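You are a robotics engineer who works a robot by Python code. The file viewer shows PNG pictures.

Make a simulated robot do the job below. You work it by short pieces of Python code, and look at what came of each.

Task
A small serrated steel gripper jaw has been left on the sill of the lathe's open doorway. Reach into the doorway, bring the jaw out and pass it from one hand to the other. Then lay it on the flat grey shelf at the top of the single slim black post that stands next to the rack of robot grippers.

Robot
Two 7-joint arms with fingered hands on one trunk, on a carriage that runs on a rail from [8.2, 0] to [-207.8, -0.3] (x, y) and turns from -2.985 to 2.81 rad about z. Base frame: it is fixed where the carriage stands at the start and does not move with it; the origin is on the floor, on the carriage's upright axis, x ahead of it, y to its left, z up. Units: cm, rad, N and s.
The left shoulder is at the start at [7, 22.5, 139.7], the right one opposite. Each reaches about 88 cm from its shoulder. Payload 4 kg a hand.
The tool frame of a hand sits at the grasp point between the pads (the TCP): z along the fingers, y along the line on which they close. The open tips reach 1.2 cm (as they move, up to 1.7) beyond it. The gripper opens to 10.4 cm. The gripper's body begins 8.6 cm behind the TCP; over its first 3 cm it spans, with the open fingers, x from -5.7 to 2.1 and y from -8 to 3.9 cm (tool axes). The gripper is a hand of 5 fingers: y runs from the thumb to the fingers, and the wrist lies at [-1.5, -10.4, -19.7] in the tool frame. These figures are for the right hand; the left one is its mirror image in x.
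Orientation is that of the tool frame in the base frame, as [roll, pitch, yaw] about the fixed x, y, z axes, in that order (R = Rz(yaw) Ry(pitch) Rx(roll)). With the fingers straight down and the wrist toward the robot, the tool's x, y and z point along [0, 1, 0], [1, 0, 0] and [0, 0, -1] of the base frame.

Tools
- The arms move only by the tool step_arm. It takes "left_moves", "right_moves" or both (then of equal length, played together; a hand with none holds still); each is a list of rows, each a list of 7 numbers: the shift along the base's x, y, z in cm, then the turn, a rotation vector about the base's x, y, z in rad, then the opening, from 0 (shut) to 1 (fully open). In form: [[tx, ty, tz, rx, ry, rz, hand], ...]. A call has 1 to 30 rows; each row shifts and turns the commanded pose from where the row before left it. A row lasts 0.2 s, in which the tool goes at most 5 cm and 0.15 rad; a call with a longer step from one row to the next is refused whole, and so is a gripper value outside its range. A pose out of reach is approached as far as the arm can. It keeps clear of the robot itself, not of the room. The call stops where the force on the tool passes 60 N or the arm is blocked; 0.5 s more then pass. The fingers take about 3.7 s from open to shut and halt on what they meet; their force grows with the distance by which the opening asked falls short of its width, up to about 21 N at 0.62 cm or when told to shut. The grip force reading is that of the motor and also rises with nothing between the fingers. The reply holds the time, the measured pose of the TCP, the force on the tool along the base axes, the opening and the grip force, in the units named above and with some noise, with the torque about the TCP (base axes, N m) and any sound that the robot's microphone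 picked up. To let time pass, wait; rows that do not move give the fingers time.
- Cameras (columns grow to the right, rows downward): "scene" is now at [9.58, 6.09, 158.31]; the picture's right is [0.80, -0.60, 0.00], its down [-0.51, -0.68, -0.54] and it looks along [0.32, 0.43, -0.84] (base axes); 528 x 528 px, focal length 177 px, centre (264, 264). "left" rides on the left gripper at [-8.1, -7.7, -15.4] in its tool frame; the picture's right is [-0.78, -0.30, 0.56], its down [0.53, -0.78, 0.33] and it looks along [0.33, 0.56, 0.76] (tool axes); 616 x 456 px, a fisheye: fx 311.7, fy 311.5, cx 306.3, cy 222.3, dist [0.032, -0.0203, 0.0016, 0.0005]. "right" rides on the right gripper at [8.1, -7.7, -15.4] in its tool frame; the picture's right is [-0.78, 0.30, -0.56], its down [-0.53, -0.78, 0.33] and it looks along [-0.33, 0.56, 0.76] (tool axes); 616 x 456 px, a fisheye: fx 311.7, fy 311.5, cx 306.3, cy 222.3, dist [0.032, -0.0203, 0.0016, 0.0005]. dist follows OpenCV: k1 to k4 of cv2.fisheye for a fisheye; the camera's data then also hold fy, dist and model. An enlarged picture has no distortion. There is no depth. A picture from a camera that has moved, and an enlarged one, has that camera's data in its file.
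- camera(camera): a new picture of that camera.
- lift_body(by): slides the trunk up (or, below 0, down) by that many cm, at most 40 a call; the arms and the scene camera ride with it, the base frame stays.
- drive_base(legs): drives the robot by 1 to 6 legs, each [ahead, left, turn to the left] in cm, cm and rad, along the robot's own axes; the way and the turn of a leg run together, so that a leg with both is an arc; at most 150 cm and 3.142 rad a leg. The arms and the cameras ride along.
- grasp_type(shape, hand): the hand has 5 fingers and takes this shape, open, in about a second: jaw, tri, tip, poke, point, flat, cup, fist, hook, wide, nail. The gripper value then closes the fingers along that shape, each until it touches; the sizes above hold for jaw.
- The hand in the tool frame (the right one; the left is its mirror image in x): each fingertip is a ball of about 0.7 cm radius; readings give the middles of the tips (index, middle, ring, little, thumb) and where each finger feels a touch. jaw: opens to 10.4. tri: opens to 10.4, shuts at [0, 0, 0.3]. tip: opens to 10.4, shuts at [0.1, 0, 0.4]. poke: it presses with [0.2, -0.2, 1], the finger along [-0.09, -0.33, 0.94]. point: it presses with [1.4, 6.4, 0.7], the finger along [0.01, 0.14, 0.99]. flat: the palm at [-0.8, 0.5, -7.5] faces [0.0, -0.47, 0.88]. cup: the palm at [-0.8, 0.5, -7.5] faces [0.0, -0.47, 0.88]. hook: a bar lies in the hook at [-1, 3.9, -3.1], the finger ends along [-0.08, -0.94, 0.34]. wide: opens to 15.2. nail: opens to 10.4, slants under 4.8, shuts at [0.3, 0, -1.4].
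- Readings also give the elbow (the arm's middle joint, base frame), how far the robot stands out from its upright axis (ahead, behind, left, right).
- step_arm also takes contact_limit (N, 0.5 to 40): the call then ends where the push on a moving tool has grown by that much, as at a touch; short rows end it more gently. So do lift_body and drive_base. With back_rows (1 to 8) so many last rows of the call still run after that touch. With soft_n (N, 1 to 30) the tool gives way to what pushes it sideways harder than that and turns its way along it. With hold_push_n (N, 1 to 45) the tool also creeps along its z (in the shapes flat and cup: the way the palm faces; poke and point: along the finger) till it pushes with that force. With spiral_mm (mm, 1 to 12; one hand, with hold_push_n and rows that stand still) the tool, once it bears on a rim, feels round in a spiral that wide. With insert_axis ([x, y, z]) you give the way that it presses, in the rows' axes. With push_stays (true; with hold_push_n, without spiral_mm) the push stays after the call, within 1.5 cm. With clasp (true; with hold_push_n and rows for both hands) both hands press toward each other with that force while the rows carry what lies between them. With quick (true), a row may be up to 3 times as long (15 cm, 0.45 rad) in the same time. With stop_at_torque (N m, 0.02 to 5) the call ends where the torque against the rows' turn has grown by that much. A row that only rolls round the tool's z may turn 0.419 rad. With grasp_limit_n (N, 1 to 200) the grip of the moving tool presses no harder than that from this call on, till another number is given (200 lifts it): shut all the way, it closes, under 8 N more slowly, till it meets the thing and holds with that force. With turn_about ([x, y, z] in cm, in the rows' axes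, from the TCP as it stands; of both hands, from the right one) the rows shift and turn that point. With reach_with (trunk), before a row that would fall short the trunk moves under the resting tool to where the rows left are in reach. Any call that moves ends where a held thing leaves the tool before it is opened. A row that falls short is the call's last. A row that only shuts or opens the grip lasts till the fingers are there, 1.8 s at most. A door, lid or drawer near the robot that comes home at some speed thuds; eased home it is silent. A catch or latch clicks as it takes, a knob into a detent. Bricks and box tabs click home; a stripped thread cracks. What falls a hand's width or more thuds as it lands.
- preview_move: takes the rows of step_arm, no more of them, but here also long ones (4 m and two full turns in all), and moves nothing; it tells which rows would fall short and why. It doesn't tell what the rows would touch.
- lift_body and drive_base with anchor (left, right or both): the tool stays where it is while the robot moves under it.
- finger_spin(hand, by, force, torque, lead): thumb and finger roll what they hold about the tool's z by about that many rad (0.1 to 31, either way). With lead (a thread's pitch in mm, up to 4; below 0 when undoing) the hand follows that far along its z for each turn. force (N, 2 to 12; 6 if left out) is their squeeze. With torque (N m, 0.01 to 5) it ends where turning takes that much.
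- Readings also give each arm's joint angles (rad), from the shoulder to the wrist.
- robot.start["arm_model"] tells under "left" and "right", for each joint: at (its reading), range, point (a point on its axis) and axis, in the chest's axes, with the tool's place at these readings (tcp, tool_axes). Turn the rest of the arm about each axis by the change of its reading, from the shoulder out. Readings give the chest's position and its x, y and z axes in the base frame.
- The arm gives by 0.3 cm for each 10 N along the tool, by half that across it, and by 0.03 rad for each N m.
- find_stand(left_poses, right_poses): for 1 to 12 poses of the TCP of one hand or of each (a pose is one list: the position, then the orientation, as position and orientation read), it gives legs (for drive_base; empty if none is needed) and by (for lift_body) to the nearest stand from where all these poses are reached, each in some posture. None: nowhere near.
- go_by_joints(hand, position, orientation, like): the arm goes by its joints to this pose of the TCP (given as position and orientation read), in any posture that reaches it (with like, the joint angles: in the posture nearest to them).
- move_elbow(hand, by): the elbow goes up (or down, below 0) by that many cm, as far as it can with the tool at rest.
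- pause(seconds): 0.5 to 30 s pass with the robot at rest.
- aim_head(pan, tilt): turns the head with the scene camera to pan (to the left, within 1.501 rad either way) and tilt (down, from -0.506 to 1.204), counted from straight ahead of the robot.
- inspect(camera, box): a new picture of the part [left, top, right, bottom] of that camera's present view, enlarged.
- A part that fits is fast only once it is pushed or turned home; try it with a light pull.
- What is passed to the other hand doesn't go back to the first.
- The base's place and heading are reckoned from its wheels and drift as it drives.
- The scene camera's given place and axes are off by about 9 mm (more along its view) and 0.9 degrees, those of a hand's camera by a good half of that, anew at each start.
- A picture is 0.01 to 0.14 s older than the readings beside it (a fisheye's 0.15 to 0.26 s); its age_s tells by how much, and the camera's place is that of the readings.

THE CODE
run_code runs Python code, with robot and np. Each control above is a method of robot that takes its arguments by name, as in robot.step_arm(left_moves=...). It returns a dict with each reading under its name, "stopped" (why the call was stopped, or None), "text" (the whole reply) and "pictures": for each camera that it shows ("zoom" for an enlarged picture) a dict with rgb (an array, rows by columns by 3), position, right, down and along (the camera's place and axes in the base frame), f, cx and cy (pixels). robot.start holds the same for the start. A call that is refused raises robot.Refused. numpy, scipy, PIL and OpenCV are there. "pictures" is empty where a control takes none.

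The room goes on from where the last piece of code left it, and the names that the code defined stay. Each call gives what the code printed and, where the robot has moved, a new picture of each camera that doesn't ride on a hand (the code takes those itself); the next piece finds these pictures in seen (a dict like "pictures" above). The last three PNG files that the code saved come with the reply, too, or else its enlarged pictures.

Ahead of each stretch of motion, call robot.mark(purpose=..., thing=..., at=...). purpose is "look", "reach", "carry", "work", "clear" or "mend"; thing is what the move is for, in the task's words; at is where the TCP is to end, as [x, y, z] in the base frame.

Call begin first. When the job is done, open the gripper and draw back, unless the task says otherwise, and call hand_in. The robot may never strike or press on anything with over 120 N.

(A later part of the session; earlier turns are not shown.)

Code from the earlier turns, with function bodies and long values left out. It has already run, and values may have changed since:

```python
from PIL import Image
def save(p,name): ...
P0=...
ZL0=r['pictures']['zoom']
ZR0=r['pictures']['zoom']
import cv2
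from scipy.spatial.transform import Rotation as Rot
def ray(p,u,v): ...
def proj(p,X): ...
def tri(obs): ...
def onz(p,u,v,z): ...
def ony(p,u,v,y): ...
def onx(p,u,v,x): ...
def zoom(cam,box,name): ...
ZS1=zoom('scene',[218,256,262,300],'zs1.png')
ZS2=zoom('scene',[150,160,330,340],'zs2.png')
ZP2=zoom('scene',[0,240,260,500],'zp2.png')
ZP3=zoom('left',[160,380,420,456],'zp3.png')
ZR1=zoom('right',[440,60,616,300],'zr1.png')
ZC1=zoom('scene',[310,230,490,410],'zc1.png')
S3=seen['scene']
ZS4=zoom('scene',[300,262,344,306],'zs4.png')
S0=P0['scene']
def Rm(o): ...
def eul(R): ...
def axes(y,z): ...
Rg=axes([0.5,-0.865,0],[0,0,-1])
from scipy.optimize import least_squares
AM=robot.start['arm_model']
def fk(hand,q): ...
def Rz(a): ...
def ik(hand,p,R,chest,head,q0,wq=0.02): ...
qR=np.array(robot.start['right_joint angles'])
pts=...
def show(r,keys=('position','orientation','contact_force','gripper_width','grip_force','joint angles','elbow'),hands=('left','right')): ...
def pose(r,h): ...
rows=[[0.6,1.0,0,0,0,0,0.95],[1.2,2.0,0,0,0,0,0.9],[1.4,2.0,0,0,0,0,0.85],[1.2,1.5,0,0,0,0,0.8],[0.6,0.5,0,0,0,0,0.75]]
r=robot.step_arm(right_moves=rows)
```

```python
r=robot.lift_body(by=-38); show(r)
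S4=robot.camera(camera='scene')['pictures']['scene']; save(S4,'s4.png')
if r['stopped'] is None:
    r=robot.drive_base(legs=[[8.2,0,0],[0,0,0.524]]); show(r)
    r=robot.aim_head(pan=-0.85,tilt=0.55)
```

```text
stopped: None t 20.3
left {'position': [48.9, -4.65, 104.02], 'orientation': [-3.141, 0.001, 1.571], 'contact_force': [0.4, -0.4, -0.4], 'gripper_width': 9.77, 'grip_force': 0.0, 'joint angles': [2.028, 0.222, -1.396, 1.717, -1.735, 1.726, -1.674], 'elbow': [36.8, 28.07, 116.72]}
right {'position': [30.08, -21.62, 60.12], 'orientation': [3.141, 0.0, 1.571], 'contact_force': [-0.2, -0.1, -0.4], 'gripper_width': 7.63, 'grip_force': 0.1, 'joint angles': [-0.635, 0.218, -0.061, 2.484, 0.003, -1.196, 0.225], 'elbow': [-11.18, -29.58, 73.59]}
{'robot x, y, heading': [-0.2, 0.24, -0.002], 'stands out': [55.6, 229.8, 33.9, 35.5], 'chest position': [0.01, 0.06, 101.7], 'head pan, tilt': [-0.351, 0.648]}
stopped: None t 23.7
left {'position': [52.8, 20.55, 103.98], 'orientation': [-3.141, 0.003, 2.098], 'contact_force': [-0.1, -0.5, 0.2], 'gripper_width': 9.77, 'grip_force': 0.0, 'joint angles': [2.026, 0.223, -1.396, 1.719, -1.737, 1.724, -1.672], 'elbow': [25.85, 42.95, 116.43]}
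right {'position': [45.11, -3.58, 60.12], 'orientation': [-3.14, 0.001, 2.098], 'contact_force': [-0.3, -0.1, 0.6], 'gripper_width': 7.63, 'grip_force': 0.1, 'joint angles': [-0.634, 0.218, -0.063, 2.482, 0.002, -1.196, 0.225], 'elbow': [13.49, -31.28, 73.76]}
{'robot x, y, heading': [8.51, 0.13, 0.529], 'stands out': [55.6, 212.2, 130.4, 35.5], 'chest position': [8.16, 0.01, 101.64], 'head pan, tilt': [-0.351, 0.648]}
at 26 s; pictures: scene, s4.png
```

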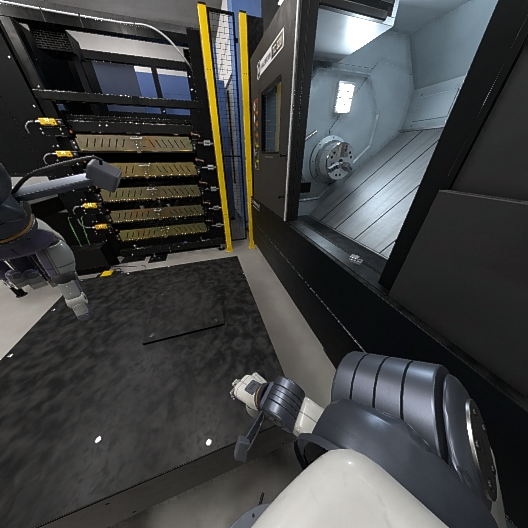

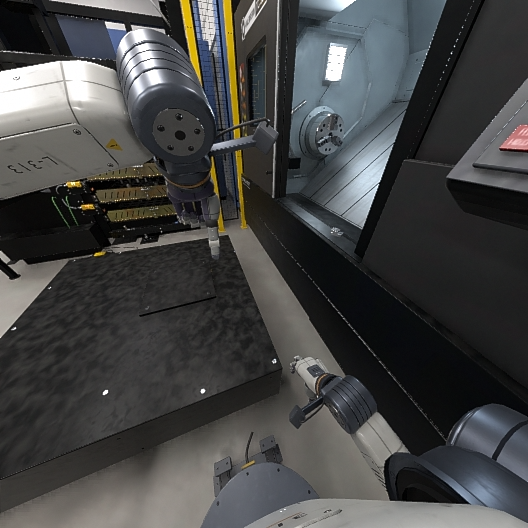

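```python
S5=seen['scene']; last=r
ZS5=zoom('scene',[335,238,379,282],'zs5.png')
ZS6=zoom('scene',[280,100,500,320],'zs6.png')
print({k:v for k,v in S5.items() if k!='rgb'})
p0,R0=pose(last,'right')
def row(p0,R0,p1,R1,g): return list(np.array(p1)-p0)+list(Rot.from_matrix(R1@R0.T).as_rotvec())+[g]
pm=np.array([66,-38,84.]);Rmid=axes([0.87,-0.5,0],[0,0,-1])
pa=np.array([79.3,-67.7,85.]); pg=np.array([79.3,-67.7,78.8])
print(robot.preview_move(right_moves=[row(p0,R0,pm,Rmid,.6),row(pm,Rmid,pa,Rg,.6),row(pa,Rg,pg,Rg,.6),[0.35,-0.35,0,0,0,0,.6],[0.35,-0.35,0,0,0,0,.6],[0.35,-0.35,0,0,0,0,.6],[0.35,-0.35,0,0,0,0,.6],[0.35,-0.35,0,0,0,0,.6]])['text'])
```

```text
{'position': array([ 22.04,  -0.67, 124.4 ]), 'right': array([-0.32, -0.95,  0.  ]), 'down': array([-0.5 ,  0.17, -0.85]), 'along': array([ 0.81, -0.27, -0.52]), 'f': 176.9, 'cx': 264.0, 'cy': 264.0, 'age_s': 0.043}
right hand would fall short: row 1, 2, 7, 8 (row 1: joint 4 at its end (1 is at the shoulder); short by 44.5 cm and 0.995 rad; no clear posture reaches the last pose from here; it does with the tool turned by [-0.14, -0.506, 0.0] rad about the base axes; with reach_with the robot looks for a place from which the rows are in reach)
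right fingertips at the last pose, as now bent (base frame): [[84.1, -73.0, 78.4], [82.6, -73.9, 78.4], [78.6, -70.1, 84.3], [77.6, -70.6, 85.0], [78.7, -65.4, 78.5]]
at 29 s; pictures: scene, zs5.png, zs6.png
```

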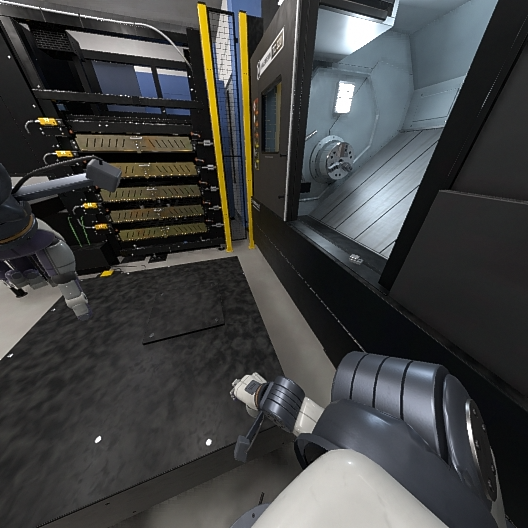

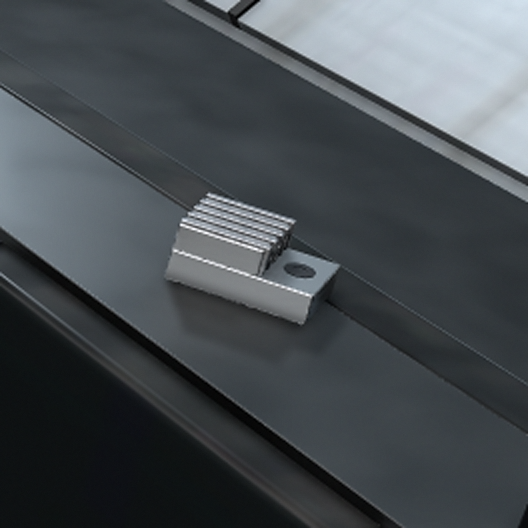

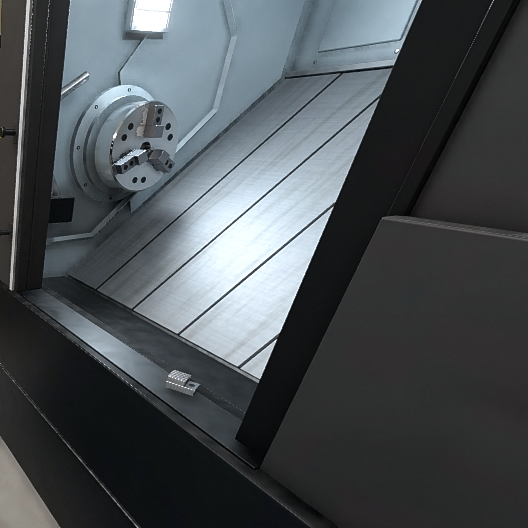

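```python
def corr(p,e):
    B=np.stack([p['right'],p['down'],p['along']],1); B2=B@Rot.from_rotvec(e[3:]).as_matrix()
    q=dict(p); q['position']=np.array(p['position'])+B@e[:3]; q['right'],q['down'],q['along']=B2.T; return q
def jpts(d):
    L,W,h1,L1,h2,dd,uh=d
    return dict(A=(0,W/2,h1),B=(0,-W/2,h1),C=(0,-W/2,0),D=(L,-W/2,0),E=(L,-W/2+dd,h2),F=(L,W/2-dd,h2),G=(L1,W/2-dd,h2),H=(L1,-W/2+dd,h2),I=(uh,0,h1),J=(L1,-W/2,h1),K=(L,W/2,0),M=(L,-W/2,h1),N=(L,W/2,h1))
def jax(a): return np.array([[np.cos(a),np.sin(a),0],[np.sin(a),-np.cos(a),0],[0,0,1]]).T
OBS=[('scene',ZS5,dict(A=(340,263),B=(312,295),C=(302,324),D=(166,278),E=(182,219),F=(209,194),G=(295,219),H=(270,244),I=(300,270),J=(258,277))),
('scene',ZS4,dict(A=(333,282),B=(307,316),C=(301,333),D=(207,285),E=(217,249),F=(243,220),G=(302,250),H=(277,279),I=(301,290),J=(270,297))),
('scene',ZS1,dict(A=(316,252),B=(302,291),C=(301,309),D=(208,299),E=(204,263),F=(219,226),G=(278,231),H=(264,268),I=(290,269),J=(264,287))),
('left',ZL0,dict(A=(328,330),B=(297,377),C=(290,391),D=(171,383),E=(183,351),F=(210,310),G=(288,312),H=(260,355),I=(289,351),J=(250,373))),
('right',ZR0,dict(A=(333,458),B=(276,445),D=(198,318),E=(270,279),F=(323,294),G=(351,385),H=(299,372),I=(298,422),J=(261,385)))]
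CI={'scene':0,'left':1,'right':2}
def fit(OBS):
    n=len(OBS)
    def f(x):
        o=x[:3];Aj=jax(x[3]);P=jpts(x[4:11]);E=x[11:29].reshape(3,6);N=x[29:].reshape(n,6);res=[]
        for i,(c,p,ob) in enumerate(OBS):
            q=corr(p,E[CI[c]]+N[i])
            for k,uv in ob.items(): res+=list((proj(q,o+Aj@P[k])-uv)/2.0)
        for i,s in enumerate((1,.6,.6)): res+=list(E[i]/(s*np.array([.5,.5,.7,.009,.009,.009])))
        res+=list((N/np.array([.08,.08,.08,.0015,.0015,.0015])).ravel())
        return np.array(res)
    s=least_squares(f,np.r_[78.4,-69,77.7,0.52,5.5,3.1,1.3,2.1,2.7,.1,1,np.zeros(18+6*n)],x_scale='jac')
    sd=np.sqrt(np.diag(np.linalg.inv(s.jac.T@s.jac)))
    print('origin',s.x[:3],sd[:3],'yaw',round(s.x[3],3),round(sd[3],3),'dims',s.x[4:11],'rms',np.sqrt(np.mean(s.fun**2)))
    print(s.x[11:29].reshape(3,6)*[1,1,1,57.3,57.3,57.3]); return s.x
X=fit(OBS); CE=X[11:29].reshape(3,6)
c=lambda p,n:corr(p,CE[CI[n]])
print('post foot',tri([(c(ZL0,'left'),451,557),(c(ZS1,'scene'),442,455),(c(ZS6,'scene'),236,437)]))
print('box',tri([(c(ZS2,'scene'),324,261),(c(ZS6,'scene'),384,216)]))
print('panel corner',tri([(c(ZC1,'scene'),133,312),(c(S4,'scene'),447,177)]))
print('lathe front floor',onz(c(S5,'scene'),300,310,0),onz(c(S4,'scene'),290,310,0))
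def bez(P,t):
    P=[np.array(p,float) for p in P]
    while len(P)>1: P=[(1-t)*a+t*b for a,b in zip(P[:-1],P[1:])]
    return P[0]
def path(P,R0,R1,g0,g1,n,rot_end=1.0,rot_start=0.0):
    tt=np.linspace(0,1,400); C=np.array([bez(P,t) for t in tt]); S=np.r_[0,np.cumsum(np.linalg.norm(np.diff(C,axis=0),axis=1))]
    S=S/S[-1] if S[-1]>1e-6 else tt
    v=np.minimum(1,np.minimum(np.arange(n)+.6,n-np.arange(n)-.4)/(0.3*n)); ss=np.cumsum(v)/v.sum()
    rv=Rot.from_matrix(R1@R0.T).as_rotvec(); rows=[];poses=[];pp,Rp=np.array(P[0],float),R0
    for s in ss:
        p=bez(P,np.interp(s,S,tt)); R=Rot.from_rotvec(rv*np.clip((s-rot_start)/(rot_end-rot_start),0,1)).as_matrix()@R0
        rows.append([float(a) for a in row(pp,Rp,p,R,g0+(g1-g0)*s)]);poses.append((p,R));pp,Rp=p,R
    return rows,poses
Aj=jax(X[3]); Rg=axes(Aj[:,1],[0,0,-1]); pg=X[:3]+Aj@[1.7,0,1.15]; print('grasp',pg)
ph=pg+[0,0,6]
rows,poses=path([p0,[68,-12,66],[76,-36,94],ph],R0,Rg,0.75,0.6,28)
print(robot.preview_move(right_moves=rows)['text'])
q=np.array(last['right_joint angles']); ch=np.array(last['chest position'])
for p,R in poses[::2]+poses[-1:]:
    q,e,pts=ik('right',p,R,ch,0.527,q); print(p,q,round(e,2),pts[3],pts[5])
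```

```text
origin [ 78.13 -69.    77.83] [0.6  0.63 0.59] yaw 0.518 0.009 dims [5.48 3.34 1.36 2.06 2.69 0.14 1.04] rms 0.4321985529075574
[[-0.08  0.32  1.24 -0.4  -0.28 -0.17]
 [ 0.02 -0.07 -0.18  0.1   0.16 -0.14]
 [ 0.1  -0.02 -0.2  -0.03  0.08  0.06]]
post foot (array([ 63.64, -63.79,  78.45]), [0.09, 0.06, 0.14])
box (array([ 56.87, -61.91, 115.21]), [0.11, 0.11])
panel corner (array([ 30.48, -34.36, 117.4 ]), [0.01, 0.01])
lathe front floor [123.93 -69.14   0.  ] [ 97.19 -56.44   0.  ]
grasp [ 79.61 -68.16  78.98]
every row is in reach
right fingertips at the last pose, as now bent (base frame): [[82.7, -71.7, 84.6], [81.1, -72.6, 84.6], [77.1, -68.8, 90.5], [76.1, -69.3, 91.2], [77.3, -64.1, 84.7]]
[45.4  -3.71 60.18] [-0.63  0.22 -0.06  2.48  0.01 -1.2   0.23] 0.0 [ 13.72 -31.22  73.58] [ 37.11 -10.22  79.91]
[47.29 -4.47 60.75] [-0.58  0.23 -0.01  2.47  0.04 -1.24  0.24] 0.0 [ 15.08 -30.9   72.88] [ 38.75 -10.64  80.48]
[50.78 -6.16 62.12] [-0.5   0.25  0.08  2.46  0.11 -1.33  0.27] 0.0 [ 17.83 -30.43  71.79] [ 41.79 -11.65  81.85]
[55.47 -9.14 64.69] [-0.38  0.3   0.21  2.43  0.2  -1.45  0.31] 0.0 [ 22.02 -30.1   70.86] [ 45.9  -13.56  84.42]
[ 60.71 -13.77  68.64] [-0.24  0.38  0.37  2.38  0.3  -1.6   0.35] 0.0 [ 27.46 -30.29  70.8 ] [ 50.58 -16.69  88.37]
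[ 65.23 -19.37  73.04] [-0.11  0.49  0.52  2.29  0.37 -1.74  0.38] 0.0 [ 32.71 -31.2   72.03] [ 54.76 -20.63  92.77]
[ 68.93 -25.63  77.31] [-0.    0.6   0.64  2.17  0.4  -1.83  0.39] 0.0 [ 37.06 -32.75  74.33] [ 58.4  -25.21  97.05]
[ 71.96 -32.51  81.13] [ 0.07  0.73  0.73  2.01  0.4  -1.87  0.39] 0.0 [ 40.28 -34.75  77.34] [ 61.63 -30.42 100.87]
[ 74.43 -39.97  84.18] [ 0.13  0.85  0.79  1.81  0.37 -1.85  0.39] 0.0 [ 42.43 -36.88  80.72] [ 64.56 -36.26 103.92]
[ 76.42 -47.92  86.14] [ 0.17  0.98  0.83  1.56  0.33 -1.78  0.39] 0.0 [ 43.85 -38.87  84.31] [ 67.26 -42.69 105.88]
[ 77.91 -55.79  86.76] [ 0.22  1.1   0.82  1.27  0.29 -1.65  0.4 ] 0.0 [ 44.89 -40.5   88.09] [ 69.66 -49.23 106.49]
[ 78.82 -61.82  86.31] [ 0.3   1.21  0.73  0.99  0.28 -1.51  0.43] 0.0 [ 45.76 -41.51  91.68] [ 71.38 -54.35 106.04]
[ 79.34 -65.84  85.57] [ 0.48  1.29  0.53  0.74  0.28 -1.37  0.45] 0.0 [ 46.82 -41.69  94.88] [ 72.5  -57.81 105.3 ]
[ 79.58 -67.88  85.06] [ 0.74  1.31  0.33  0.56  0.23 -1.28  0.44] 0.0 [ 48.08 -41.07  96.96] [ 73.06 -59.58 104.79]
[ 79.61 -68.16  84.98] [ 0.79  1.31  0.29  0.52  0.22 -1.27  0.43] 0.0 [ 48.31 -40.93  97.34] [ 73.14 -59.83 104.71]
at 32 s; pictures: scene
```

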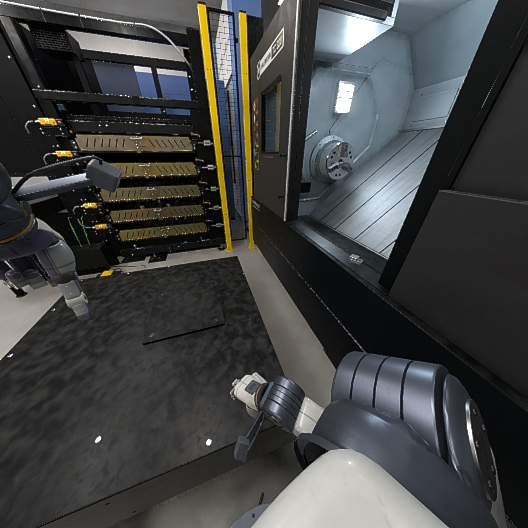

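```python
robot.mark(purpose='reach',thing="serrated gripper jaw on the sill",at=[float(a) for a in pg])
r=robot.step_arm(right_moves=rows); show(r); last=r
print(r['right_fingertips'])
HR1=robot.camera(camera='right')['pictures']['right']; save(HR1,'right.png')
uv=proj(HR1,X[:3]+Aj@[2.7,0,1.3]); print(uv)
ZR2=zoom('right',[int(uv[0]-60),int(uv[1]-60),int(uv[0]+60),int(uv[1]+60)],'zr2.png')
ZS7=zoom('scene',[320,200,400,280],'zs7.png')
```

```text
stopped: None t 38.1
left {'position': [52.74, 20.55, 103.84], 'orientation': [3.141, -0.001, 2.1], 'contact_force': [0.1, 0.2, -0.4], 'gripper_width': 9.77, 'grip_force': 0.1, 'joint angles': [2.026, 0.223, -1.398, 1.719, -1.737, 1.726, -1.672], 'elbow': [25.94, 43.09, 116.84]}
right {'position': [79.61, -68.26, 85.07], 'orientation': [-3.141, 0.001, 0.519], 'contact_force': [0.0, -0.7, 0.2], 'gripper_width': 6.21, 'grip_force': 0.1, 'joint angles': [0.82, 1.321, 0.246, 0.503, 0.232, -1.257, 0.433], 'elbow': [48.58, -40.96, 97.65]}
{'robot x, y, heading': [8.51, 0.14, 0.529], 'stands out': [55.6, 212.2, 130.4, 101.9], 'chest position': [8.05, -0.04, 101.63], 'head pan, tilt': [-0.848, 0.55]}
[[0.74, 3.85, 0.41], [-0.93, 3.88, 0.36], [-2.49, -0.68, -5.51], [-3.58, -0.76, -6.21], [0.01, -4.0, 0.3]]
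[252.68 289.68]
at 40 s; pictures: scene, right.png, zr2.png, zs7.png
```

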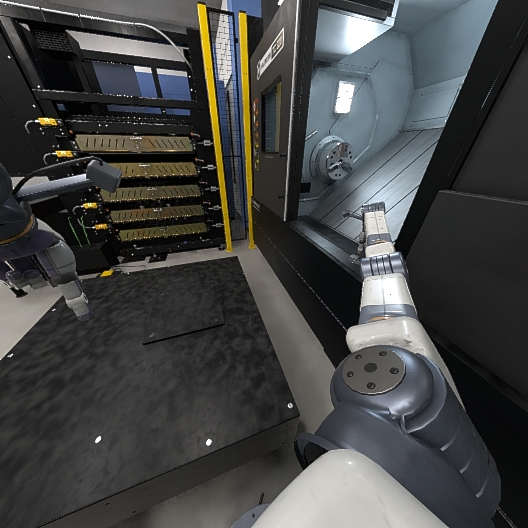

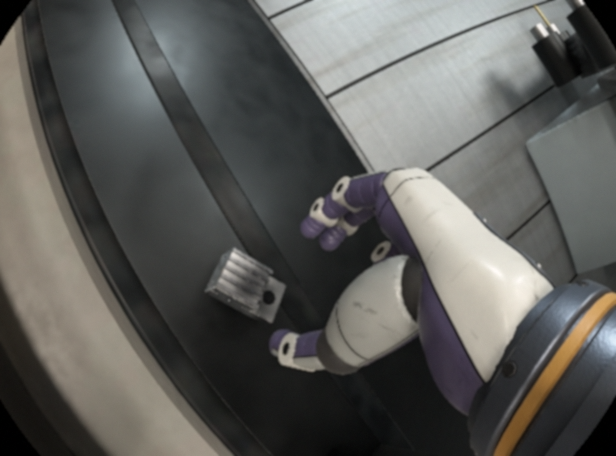

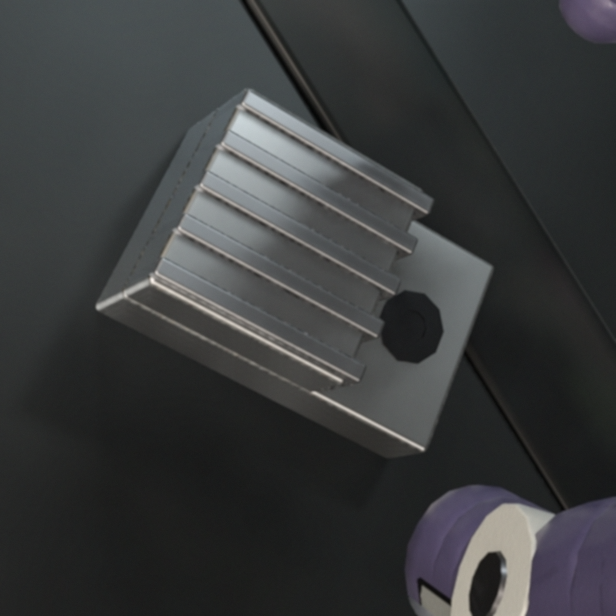

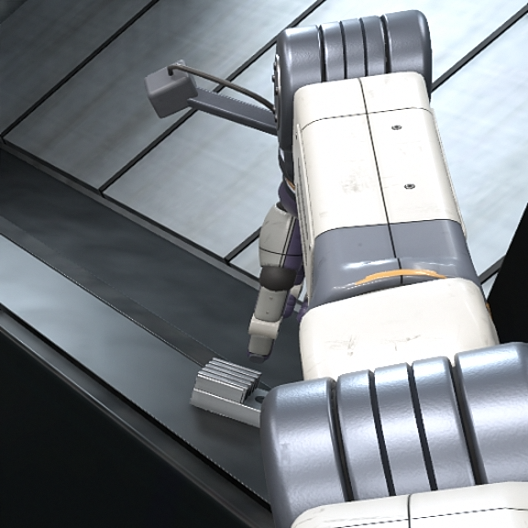

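```python
def tips(r,h):
    p,R=pose(r,h); return np.array(r[h+'_fingertips'])@R.T+p
def overlay(p,name,balls=(),pts=(),rad=0.7,e=None):
    im=np.ascontiguousarray(np.asarray(p['rgb']).astype('uint8')); q=p if e is None else corr(p,e)
    for b in balls:
        d=b-q['position']; d/=np.linalg.norm(d); a=np.cross(d,[0.3,0.2,1]);a/=np.linalg.norm(a);bb=np.cross(d,a)
        C=np.array([proj(q,b+rad*(np.cos(t)*a+np.sin(t)*bb)) for t in np.linspace(0,6.283,40)])
        cv2.polylines(im,[C.round().astype(np.int32)],True,(0,255,0),1); cv2.circle(im,tuple(int(a) for a in proj(q,b).round()),2,(0,255,0),-1)
    for b in pts: cv2.circle(im,tuple(int(a) for a in proj(q,b).round()),3,(255,0,0),-1)
    Image.fromarray(im).save(name)
ZR3=robot.inspect(camera='right',box=[200,190,380,370])['pictures']['zoom']
ZS8=robot.inspect(camera='scene',box=[340,230,380,270])['pictures']['zoom']
T=tips(last,'right'); JP=[X[:3]+Aj@v for v in jpts(X[4:11]).values()]
overlay(ZR3,'o1.png',T[[0,1,4]],JP); overlay(ZS8,'o2.png',T[[0,1,4]],JP,e=CE[0])
print([proj(ZR3,t) for t in T[[0,1,4]]],[proj(corr(ZS8,CE[0]),t) for t in T[[0,1,4]]])
```

```text
[array([390.57, 118.71]), array([449.98, 157.01]), array([297.33, 496.15])] [array([299.91, 225.26]), array([348.64, 237.36]), array([250.95, 303.18])]
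at 43 s; pictures: o1.png, o2.png
```

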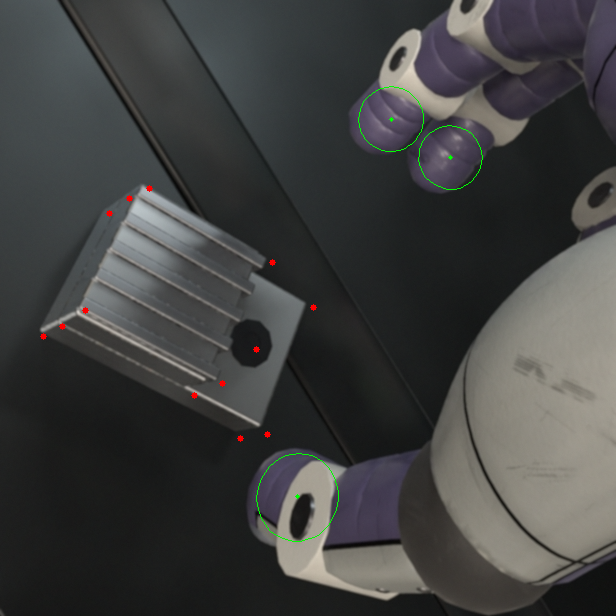

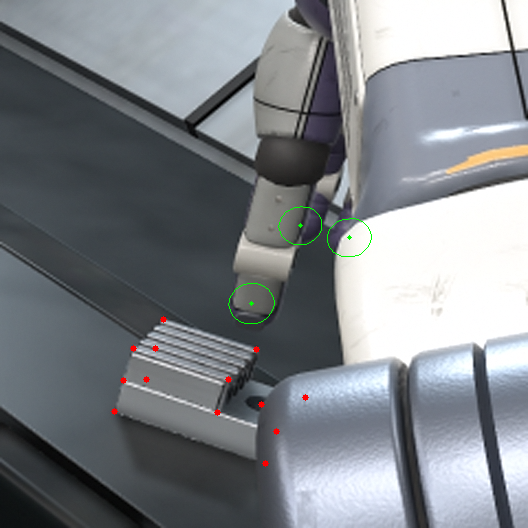

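```python
OBS.append(('right',ZR2,dict(A=(493,266),B=(424,451),C=(389,458),D=(96,307),E=(157,272),F=(249,90),G=(434,199),H=(360,382),I=(412,327),J=(312,393))))
KN=[('right',ZR3,T[0],(384,118),4),('right',ZR3,T[1],(445,158),4),('right',ZR3,T[4],(292,494),5),('scene',ZS8,T[4],(256,301),3)]
def fit(OBS,KN):
    n=len(OBS)
    def f(x):
        o=x[:3];Aj=jax(x[3]);P=jpts(x[4:11]);E=x[11:29].reshape(3,6);N=x[29:].reshape(n,6);res=[]
        for i,(c,p,ob) in enumerate(OBS):
            q=corr(p,E[CI[c]]+N[i]*(0.3 if i==0 else 1))
            for k,uv in ob.items(): res+=list((proj(q,o+Aj@P[k])-uv)/2.0)
        for c,p,Xk,uv,s in KN: res+=list((proj(corr(p,E[CI[c]]),Xk)-uv)/s)
        for i,s in enumerate((1,.6,.6)): res+=list(E[i]/(s*np.array([.5,.5,.7,.009,.009,.009])))
        res+=list((N/np.array([.08,.08,.08,.0015,.0015,.0015])).ravel())
        return np.array(res)
    s=least_squares(f,np.r_[78.4,-69,77.7,0.52,5.5,3.1,1.3,2.1,2.7,.1,1,np.zeros(18+6*n)],x_scale='jac')
    sd=np.sqrt(np.diag(np.linalg.inv(s.jac.T@s.jac)))
    print('origin',s.x[:3],sd[:3],'yaw',round(s.x[3],3),round(sd[3],3),'dims',s.x[4:11],'rms',np.sqrt(np.mean(s.fun**2)))
    print(s.x[11:29].reshape(3,6)*[1,1,1,57.3,57.3,57.3]); return s.x
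X=fit(OBS,KN); CE=X[11:29].reshape(3,6); Aj=jax(X[3]); DIM=X[4:11]
print('grasp',X[:3]+Aj@[1.7,0,1.15])
print('strip',[onz(c(ZR3,'right'),*uv,X[2]) for uv in [(62,0),(165,0),(430,425),(350,460)]],[onz(c(ZS5,'scene'),*uv,X[2]) for uv in [(0,86),(528,435),(400,345)]])
# camera clearance for relative tilt
for th in (55,60,65,70,75):
    t=np.radians(th); cr=np.array([1.7+8.1,1.15+15.4]); cl=np.array([4.3-8.1*np.cos(t)+15.4*np.sin(t),1.9+8.1*np.sin(t)+15.4*np.cos(t)]); print(th,cl-cr,np.linalg.norm(cl-cr))
ZH2=zoom('scene',[0,140,140,330],'zh2.png')
```

```text
origin [ 78.24 -69.05  77.69] [0.09 0.12 0.14] yaw 0.521 0.004 dims [5.47 3.31 1.32 2.06 2.69 0.11 1.02] rms 0.4966647237147712
[[-0.12  0.38  1.42 -0.41 -0.28 -0.16]
 [ 0.02 -0.08 -0.15  0.08  0.14 -0.16]
 [ 0.1  -0.07 -0.22 -0.11  0.02  0.02]]
grasp [ 79.72 -68.21  78.84]
strip [array([ 89.14, -69.87,  77.69]), array([ 88.05, -72.61,  77.69]), array([ 73.84, -72.67,  77.69]), array([ 74.77, -69.93,  77.69])] [array([ 99.63, -69.83,  77.69]), array([ 68.52, -69.72,  77.69]), array([ 74.91, -70.05,  77.69])]
55 [2.47 0.82] 2.601017088543934
60 [3.79 0.06] 3.7873457089042275
65 [ 5.03 -0.8 ] 5.097196174078579
70 [ 6.2  -1.77] 6.448952321629951
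75 [ 7.28 -2.84] 7.813317865089228
at 45 s; pictures: zh2.png
```

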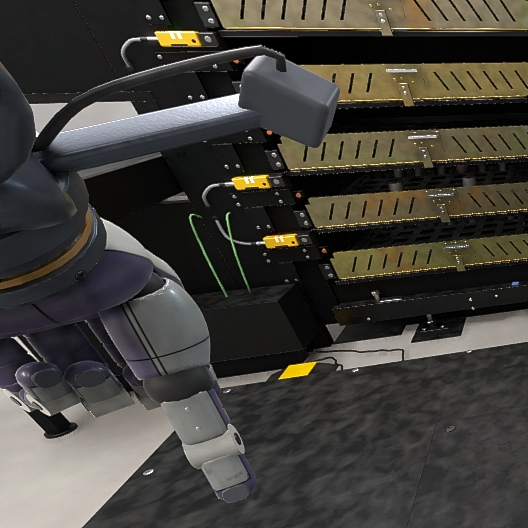

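```python
Rg=axes(Aj[:,1],[0,0,-1]); pg=X[:3]+Aj@[1.65,0,1.22]
p0,R0=pose(last,'right')
rows,_=path([p0,pg],R0,Rg,0.6,0.48,12)
robot.mark(purpose='reach',thing="serrated gripper jaw on the sill",at=[float(a) for a in pg])
r=robot.step_arm(right_moves=rows,contact_limit=4); show(r,hands=['right']); last=r
print(r['right_fingertips'],pg)
ZR4=robot.inspect(camera='right',box=[210,190,390,370])['pictures']['zoom']
T=tips(last,'right'); JP=[X[:3]+Aj@v for v in jpts(DIM).values()]
overlay(ZR4,'o1.png',T[[0,1,4]],JP,e=CE[2])
print((T[[0,1,4]]-X[:3])@Aj)
ZL1=zoom('left',[516,150,616,300],'zl1.png')
```

```text
stopped: None t 48.6
right {'position': [79.75, -68.24, 78.81], 'orientation': [3.139, 0.002, 0.521], 'contact_force': [-0.7, -0.2, 0.5], 'gripper_width': 5.02, 'grip_force': 0.1, 'joint angles': [0.579, 1.265, 0.405, 0.499, 0.267, -1.157, 0.476], 'elbow': [47.89, -40.81, 94.89]}
{'robot x, y, heading': [8.51, 0.14, 0.529], 'stands out': [55.6, 212.2, 130.4, 101.5], 'chest position': [8.05, -0.03, 101.63], 'head pan, tilt': [-0.848, 0.55]}
[[0.92, 3.2, 0.38], [-0.92, 3.23, 0.35], [-2.48, -0.72, -5.59], [-3.58, -0.76, -6.21], [-0.05, -3.27, 0.32]] [ 79.67 -68.23  78.91]
[[ 2.63  3.25  0.74]
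 [ 0.79  3.28  0.78]
 [ 1.66 -3.22  0.79]]
at 50 s; pictures: scene, o1.png, zl1.png
```

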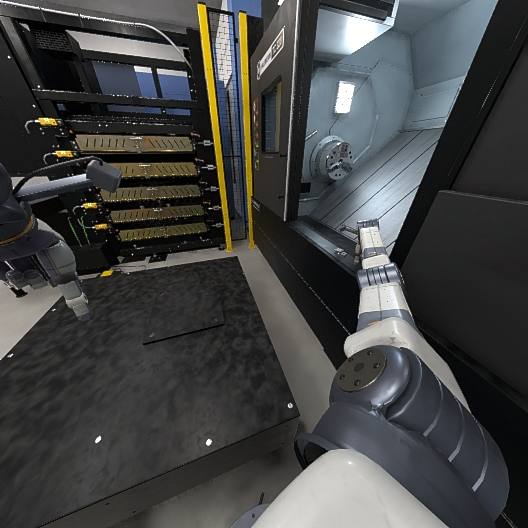

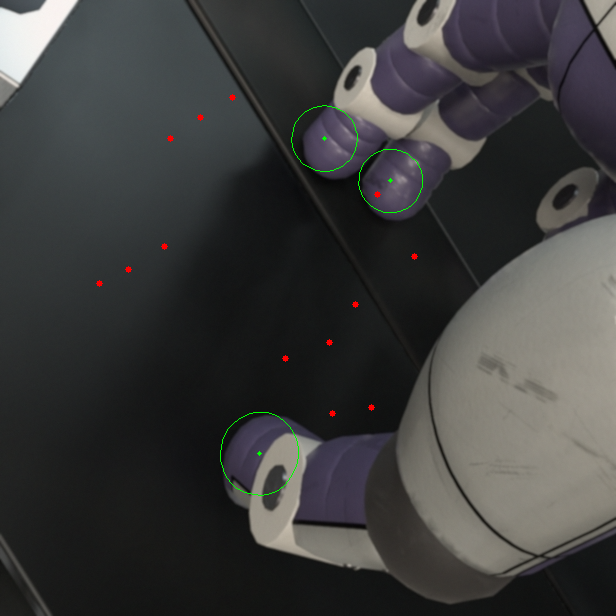

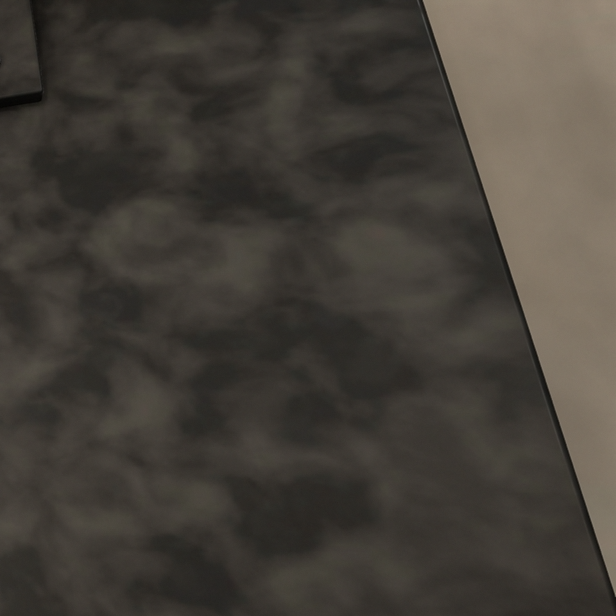

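```python
print(last['text'])
HR2=robot.camera(camera='right')['pictures']['right']; save(HR2,'right.png')
ZR5=zoom('right',[150,130,270,250],'zr5.png')
ZS9=zoom('scene',[321,231,365,275],'zs9.png')
```

```text
time: 48.6
left_position: [52.74, 20.57, 103.83]
left_orientation: [3.141, 0.0, 2.1]
left_contact_force: [-0.4, -0.6, 0.3]
left_ft_torque: [-0.02, 0.02, 0.01]
left_gripper_width: 9.77
left_grip_force: 0.0
left_shape: tip
left_fingertips: [[0.05, 5.79, 0.27], [0.97, -0.34, -4.6], [2.41, -0.75, -5.48], [3.57, -0.77, -6.22], [0.0, -5.97, 0.16]]
left_joint angles: [2.026, 0.223, -1.398, 1.719, -1.737, 1.724, -1.672]
left_elbow: [25.94, 43.09, 116.84]
right_position: [79.75, -68.24, 78.81]
right_orientation: [3.139, 0.002, 0.521]
right_contact_force: [-0.7, -0.2, 0.5]
right_ft_torque: [-0.03, 0.0, 0.01]
right_gripper_width: 5.02
right_grip_force: 0.1
right_shape: tri
right_fingertips: [[0.92, 3.2, 0.38], [-0.92, 3.23, 0.35], [-2.48, -0.72, -5.59], [-3.58, -0.76, -6.21], [-0.05, -3.27, 0.32]]
right_joint angles: [0.579, 1.265, 0.405, 0.499, 0.267, -1.157, 0.476]
right_elbow: [47.89, -40.81, 94.89]
right joints allow a turn about the tool's z of: [0.175, -0.524]
trunk travel left (down, up): [-51.2, 42.8]
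robot x, y, heading: [8.51, 0.14, 0.529]
stands out: [55.6, 212.2, 130.4, 101.5]
chest position: [8.05, -0.03, 101.63]
chest axes: [[0.8643, 0.503, 0.0], [-0.503, 0.8643, -0.0001], [-0.0001, 0.0, 1.0]]
head pan, tilt: [-0.848, 0.55]
at 53 s; pictures: right.png, zr5.png, zs9.png
```

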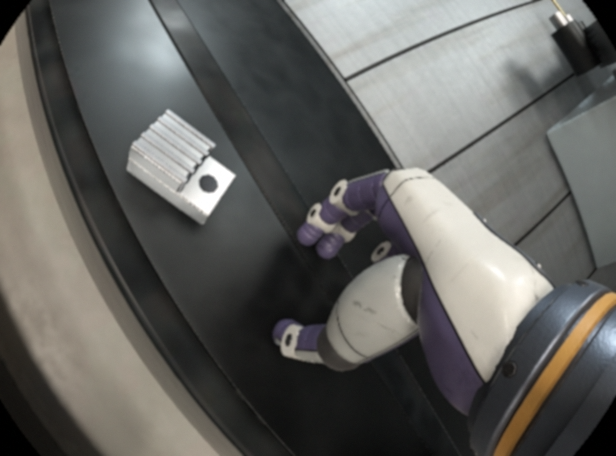

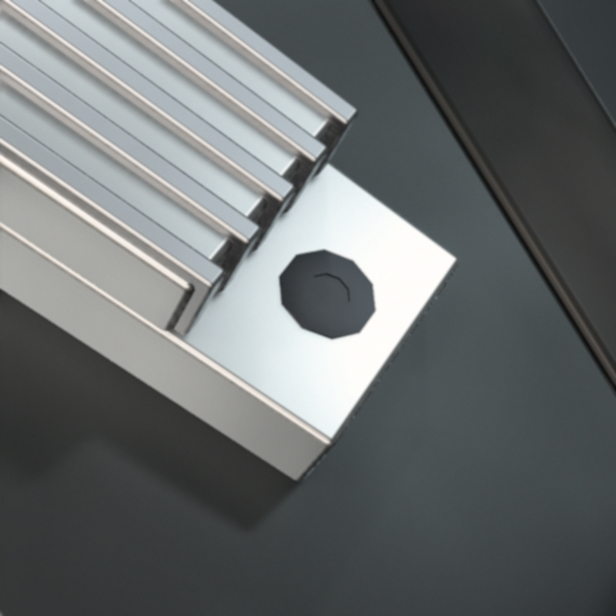

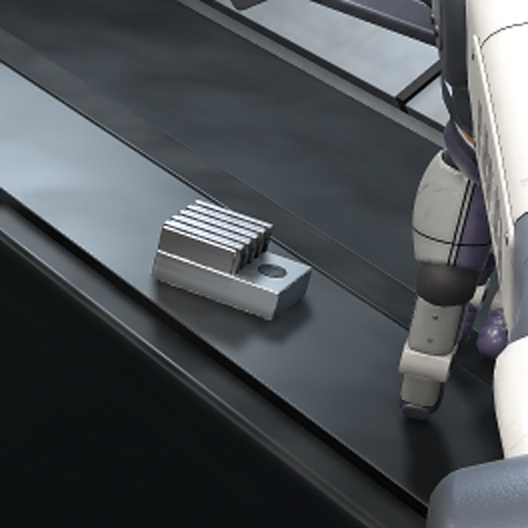

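```python
ZR6=zoom('right',[115,100,245,230],'zr6.png')
def fitpose(obs,x0,free=False):
    P=jpts(DIM)
    def AA(x): return (Rot.from_rotvec([x[4],x[5],0]).as_matrix() if free else np.eye(3))@jax(x[3])
    def f(x):
        res=[]
        for cn,p,ob,s in obs:
            q=corr(p,CE[CI[cn]])
            for k,uv in ob.items(): res+=list((proj(q,x[:3]+AA(x)@P[k])-uv)/s)
        return res
    s=least_squares(f,x0); print(s.x,round(s.x[3],3),'rms',np.sqrt(np.mean(s.fun**2))); return s.x[:3],AA(s.x)
o2,A2=fitpose([('right',ZR5,dict(A=(457,260),B=(332,443),C=(298,480),G=(356,112),H=(222,272),I=(327,294),J=(172,332)),3),('scene',ZS9,dict(A=(312,265),B=(279,294),C=(271,321),D=(154,277),E=(164,223),F=(197,200),G=(273,225),H=(240,247),I=(272,271),J=(231,276)),3)],[87,-66,77.7,0.5])
overlay(ZR6,'o1.png',[],[o2+A2@v for v in jpts(DIM).values()],e=CE[2])
pg=o2+A2@[1.65,0,1.2]; print(pg)
ch=np.array(last['chest position']); sh=ch+Rz(0.527)@[7,-22.5,0]; print(sh)
for tilt in (0,10,15,20,25,30,35):
  for pit in (0,5):
    R=axes(A2[:,1],[0,0,-1])@Rot.from_rotvec([-np.radians(pit),0,0]).as_matrix()@Rot.from_rotvec([0,np.radians(tilt),0]).as_matrix()
    w=pg+R@[-1.5,-10.44,-19.73]; d=(sh-w)[:2];d/=np.linalg.norm(d);e=np.array([63.6,-63.8])-w[:2]
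    print(tilt,pit,w,round(np.linalg.norm(w-sh),1),'post',round(abs(d[0]*e[1]-d[1]*e[0]),1))
```

```text
[ 86.58 -66.46  77.66   0.47] 0.468 rms 1.2801705668235168
[ 88.05 -65.71  78.86]
[ 25.42 -15.96 101.63]
0 0 [ 82.   -57.07  98.59] 70.0 post 16.3
0 5 [ 81.25 -55.57  97.61] 68.6 post 16.9
10 0 [ 78.97 -58.6   98.03] 68.6 post 13.6
10 5 [ 78.23 -57.15  97.05] 67.1 post 14.2
15 0 [ 77.49 -59.35  97.53] 67.9 post 12.3
15 5 [ 76.78 -57.93  96.55] 66.5 post 12.9
20 0 [ 76.06 -60.07  96.89] 67.3 post 11.0
20 5 [ 75.37 -58.7   95.91] 66.0 post 11.5
25 0 [ 74.69 -60.77  96.11] 66.8 post 9.7
25 5 [ 74.03 -59.46  95.13] 65.6 post 10.2
30 0 [ 73.38 -61.43  95.2 ] 66.4 post 8.4
30 5 [ 72.75 -60.19  94.23] 65.2 post 8.9
35 0 [ 72.14 -62.05  94.16] 66.1 post 7.2
35 5 [ 71.56 -60.9   93.2 ] 65.0 post 7.6
at 55 s; pictures: zr6.png, o1.png
```

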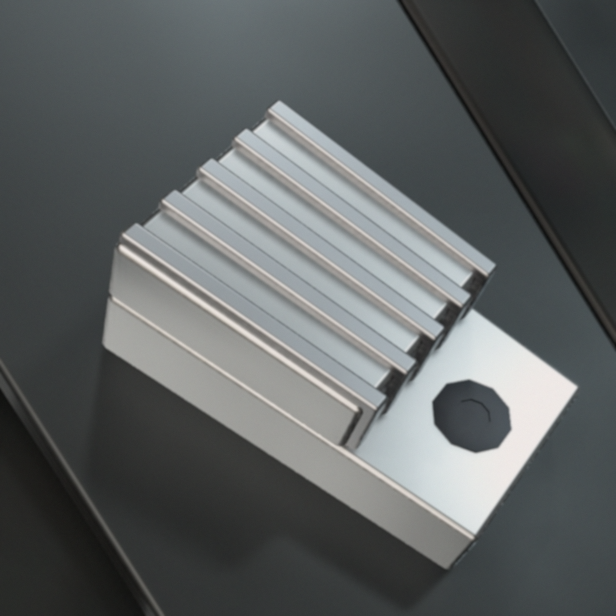

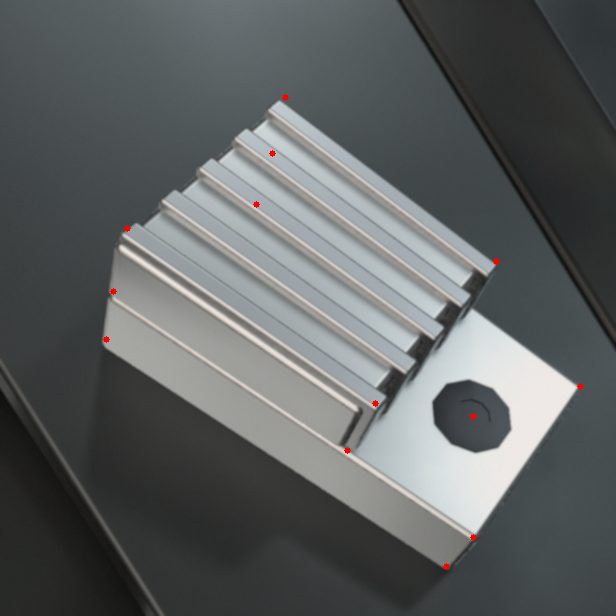

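```python
o2,A2=fitpose([('right',ZR6,dict(A=(579,386),B=(475,537),C=(447,570),D=(103,346),E=(124,234),F=(280,101),G=(495,265),H=(378,407),I=(472,416),J=(344,448)),2),('scene',ZS9,dict(A=(312,265),B=(279,294),C=(271,321),D=(154,277),E=(164,223),F=(197,200),G=(273,225),H=(240,247),I=(272,271),J=(231,276)),3)],[87,-66,77.7,0.5])
Rg=axes(A2[:,1],[0,0,-1])@Rot.from_rotvec([-np.radians(5.5),0,0]).as_matrix()@Rot.from_rotvec([0,np.radians(28),0]).as_matrix()
tc=np.array([[0.9,2.35,0.38],[-0.9,2.35,0.36],[0,-2.35,0.32],[0,-3.27,0.32]])
pg=o2+A2@[1.65,0,1.42]
print(pg,(tc@Rg.T+pg-o2)@A2, np.linalg.norm(pg+Rg@[-1.5,-10.44,-19.73]-sh))
p0,R0=pose(last,'right')
rows,poses=path([p0,p0+[0.3,0,2.8],pg-3*A2[:,0]+[0,0,3],pg],R0,Rg,0.48,0.48,16,rot_end=0.75)
for p,R in poses: print(p,round(np.linalg.norm(p+R@[-1.5,-10.44,-19.73]-sh),1),((np.array([[0.92,3.2,.38],[0,-3.27,.32]])@R.T+p-o2)@A2).ravel())
pv=robot.preview_move(right_moves=rows)['text']; print(pv)
if pv.startswith('every row'):
    robot.mark(purpose='reach',thing="serrated gripper jaw at its new place on the sill",at=[float(a) for a in pg])
    r=robot.step_arm(right_moves=rows,contact_limit=4); show(r,hands=['right']); last=r
    ZR4=robot.inspect(camera='right',box=[210,190,390,370])['pictures']['zoom']
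    T=tips(last,'right'); JP=[o2+A2@v for v in jpts(DIM).values()]
    overlay(ZR4,'o1.png',T[[0,1,4]],JP,e=CE[2])
    print((T[[0,1,4]]-o2)@A2)
    zoom('scene',[325,205,405,285],'zs7.png')
```

```text
[ 86.57 -66.44  77.65   0.48] 0.48 rms 0.9887367759323724
[ 88.04 -65.68  79.07] [[ 2.62  2.33  1.73]
 [ 1.02  2.41  0.91]
 [ 1.8  -2.31  0.91]
 [ 1.8  -3.23  0.83]] 65.23910777403269
[ 79.76 -68.24  78.92] 65.0 [-5.82  1.61  0.91 -7.   -4.82  0.93]
[ 79.83 -68.23  79.22] 64.8 [-5.75  1.63  1.23 -6.93 -4.79  1.21]
[ 80.03 -68.2   79.66] 64.6 [-5.55  1.7   1.72 -6.72 -4.73  1.64]
[ 80.45 -68.11  80.18] 64.4 [-5.13  1.82  2.31 -6.29 -4.61  2.13]
[ 81.15 -67.95  80.66] 64.3 [-4.43  2.01  2.88 -5.56 -4.42  2.58]
[ 81.98 -67.75  80.96] 64.3 [-3.61  2.21  3.27 -4.71 -4.22  2.85]
[ 82.84 -67.53  81.11] 64.3 [-2.75  2.41  3.51 -3.8  -4.01  2.96]
[ 83.71 -67.28  81.11] 64.2 [-1.87  2.6   3.61 -2.88 -3.82  2.94]
[ 84.57 -67.02  81.  ] 64.2 [-1.01  2.77  3.59 -1.97 -3.65  2.8 ]
[ 85.4  -66.75  80.78] 64.3 [-0.17  2.91  3.46 -1.06 -3.5   2.56]
[ 86.2  -66.47  80.46] 64.3 [ 0.64  3.03  3.21 -0.2  -3.37  2.21]
[ 86.91 -66.2   80.05] 64.7 [ 1.4   3.11  2.8   0.56 -3.29  1.8 ]
[ 87.42 -65.98  79.67] 64.9 [ 1.96  3.15  2.42  1.12 -3.25  1.42]
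[ 87.77 -65.82  79.36] 65.1 [ 2.34  3.17  2.11  1.5  -3.23  1.11]
[ 87.96 -65.72  79.15] 65.2 [ 2.56  3.18  1.9   1.72 -3.23  0.9 ]
[ 88.04 -65.68  79.07] 65.2 [ 2.64  3.18  1.82  1.8  -3.23  0.83]
every row is in reach
right fingertips at the last pose, as now bent (base frame): [[90.3, -68.0, 79.5], [89.0, -68.8, 78.6], [83.3, -66.9, 82.7], [82.0, -67.4, 82.8], [86.6, -62.7, 78.5]]
stopped: None t 62.9
right {'position': [88.1, -65.62, 79.18], 'orientation': [3.038, -0.489, 0.529], 'contact_force': [-0.5, -0.4, 1.0], 'gripper_width': 5.03, 'grip_force': 0.1, 'joint angles': [0.616, 1.178, 0.632, 0.454, 0.386, -0.831, 0.513], 'elbow': [48.77, -39.34, 92.98]}
{'robot x, y, heading': [8.51, 0.14, 0.529], 'stands out': [55.6, 212.2, 130.3, 103.1], 'chest position': [8.04, -0.03, 101.63], 'head pan, tilt': [-0.848, 0.55]}
right_touch [None, None, None, None, [-0.49, -3.64, 1.15]]
[[ 2.73  3.15  1.92]
 [ 1.09  3.26  1.08]
 [ 1.84 -3.25  0.92]]
at 64 s; pictures: scene, o1.png, zs7.png
```

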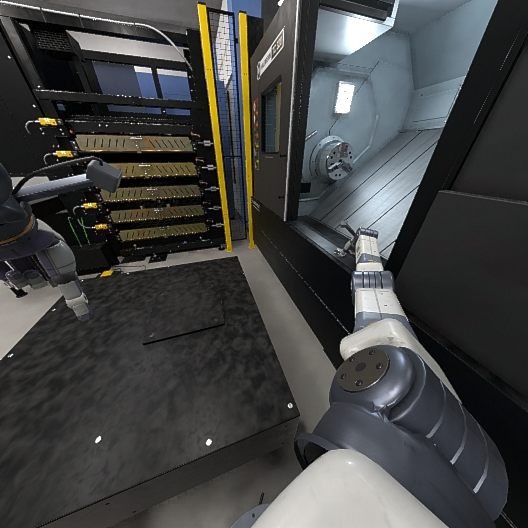

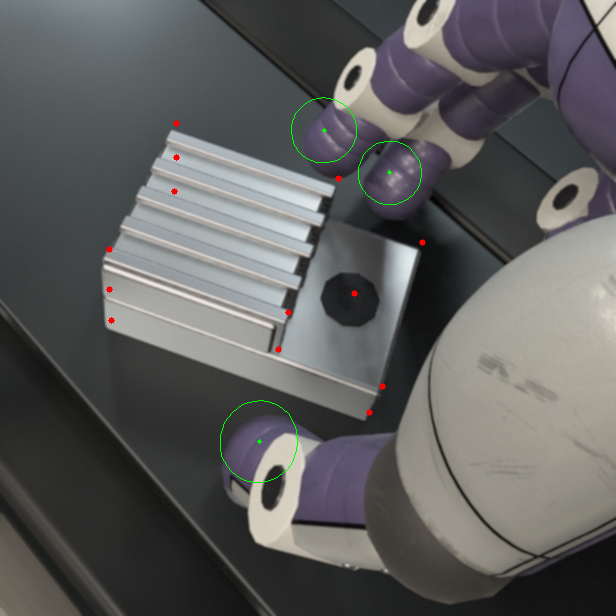

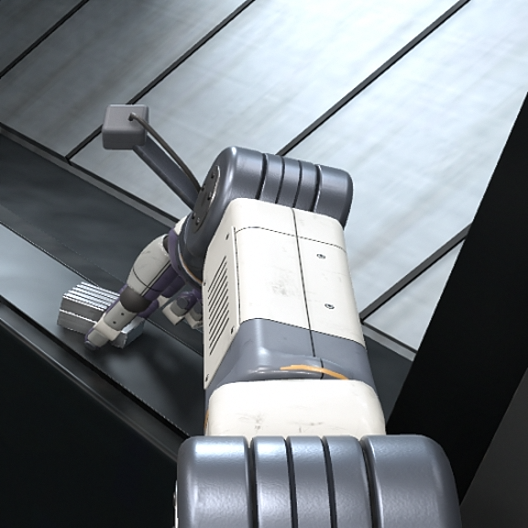

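```python
r=robot.step_arm(right_moves=[[0,0,0,0,0,0,0.0],[0,0,0,0,0,0,0.0]]); show(r,hands=['right']); last=r
print(r['right_fingertips'])
ZR4=robot.inspect(camera='right',box=[210,190,390,370])['pictures']['zoom']
T=tips(last,'right'); overlay(ZR4,'o1.png',T[[0,1,4]],JP,e=CE[2]); print((T[[0,1,4]]-o2)@A2)
p,R=pose(r,'right')
print([None if t is None else (R@t+p-o2)@A2 for t in r.get('right_touch',[])])
```

```text
stopped: None t 68.3
right {'position': [88.11, -65.62, 78.98], 'orientation': [3.038, -0.489, 0.529], 'contact_force': [0.1, -0.9, 0.7], 'gripper_width': 3.03, 'grip_force': 14.6, 'joint angles': [0.616, 1.176, 0.632, 0.454, 0.386, -0.829, 0.513], 'elbow': [48.77, -39.34, 92.98]}
{'robot x, y, heading': [8.51, 0.14, 0.529], 'stands out': [55.6, 212.2, 130.3, 102.5], 'chest position': [8.06, -0.04, 101.63], 'head pan, tilt': [-0.848, 0.55]}
right_touch [[0.93, 1.65, 0.3], [-0.85, 1.62, 0.41], None, None, [0.01, -1.67, 0.28]]
[[0.88, 2.18, 0.41], [-0.78, 2.11, 0.4], [-2.51, -0.62, -6.11], [-3.64, -0.74, -6.77], [-0.01, -2.21, 0.21]]
[[ 2.71  2.15  1.58]
 [ 1.25  2.15  0.8 ]
 [ 1.83 -2.2   0.93]]
[array([2.71, 1.61, 1.65]), array([1.19, 1.66, 0.71]), None, None, array([ 1.89, -1.66,  0.93])]
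at 69 s; pictures: scene, o1.png
```

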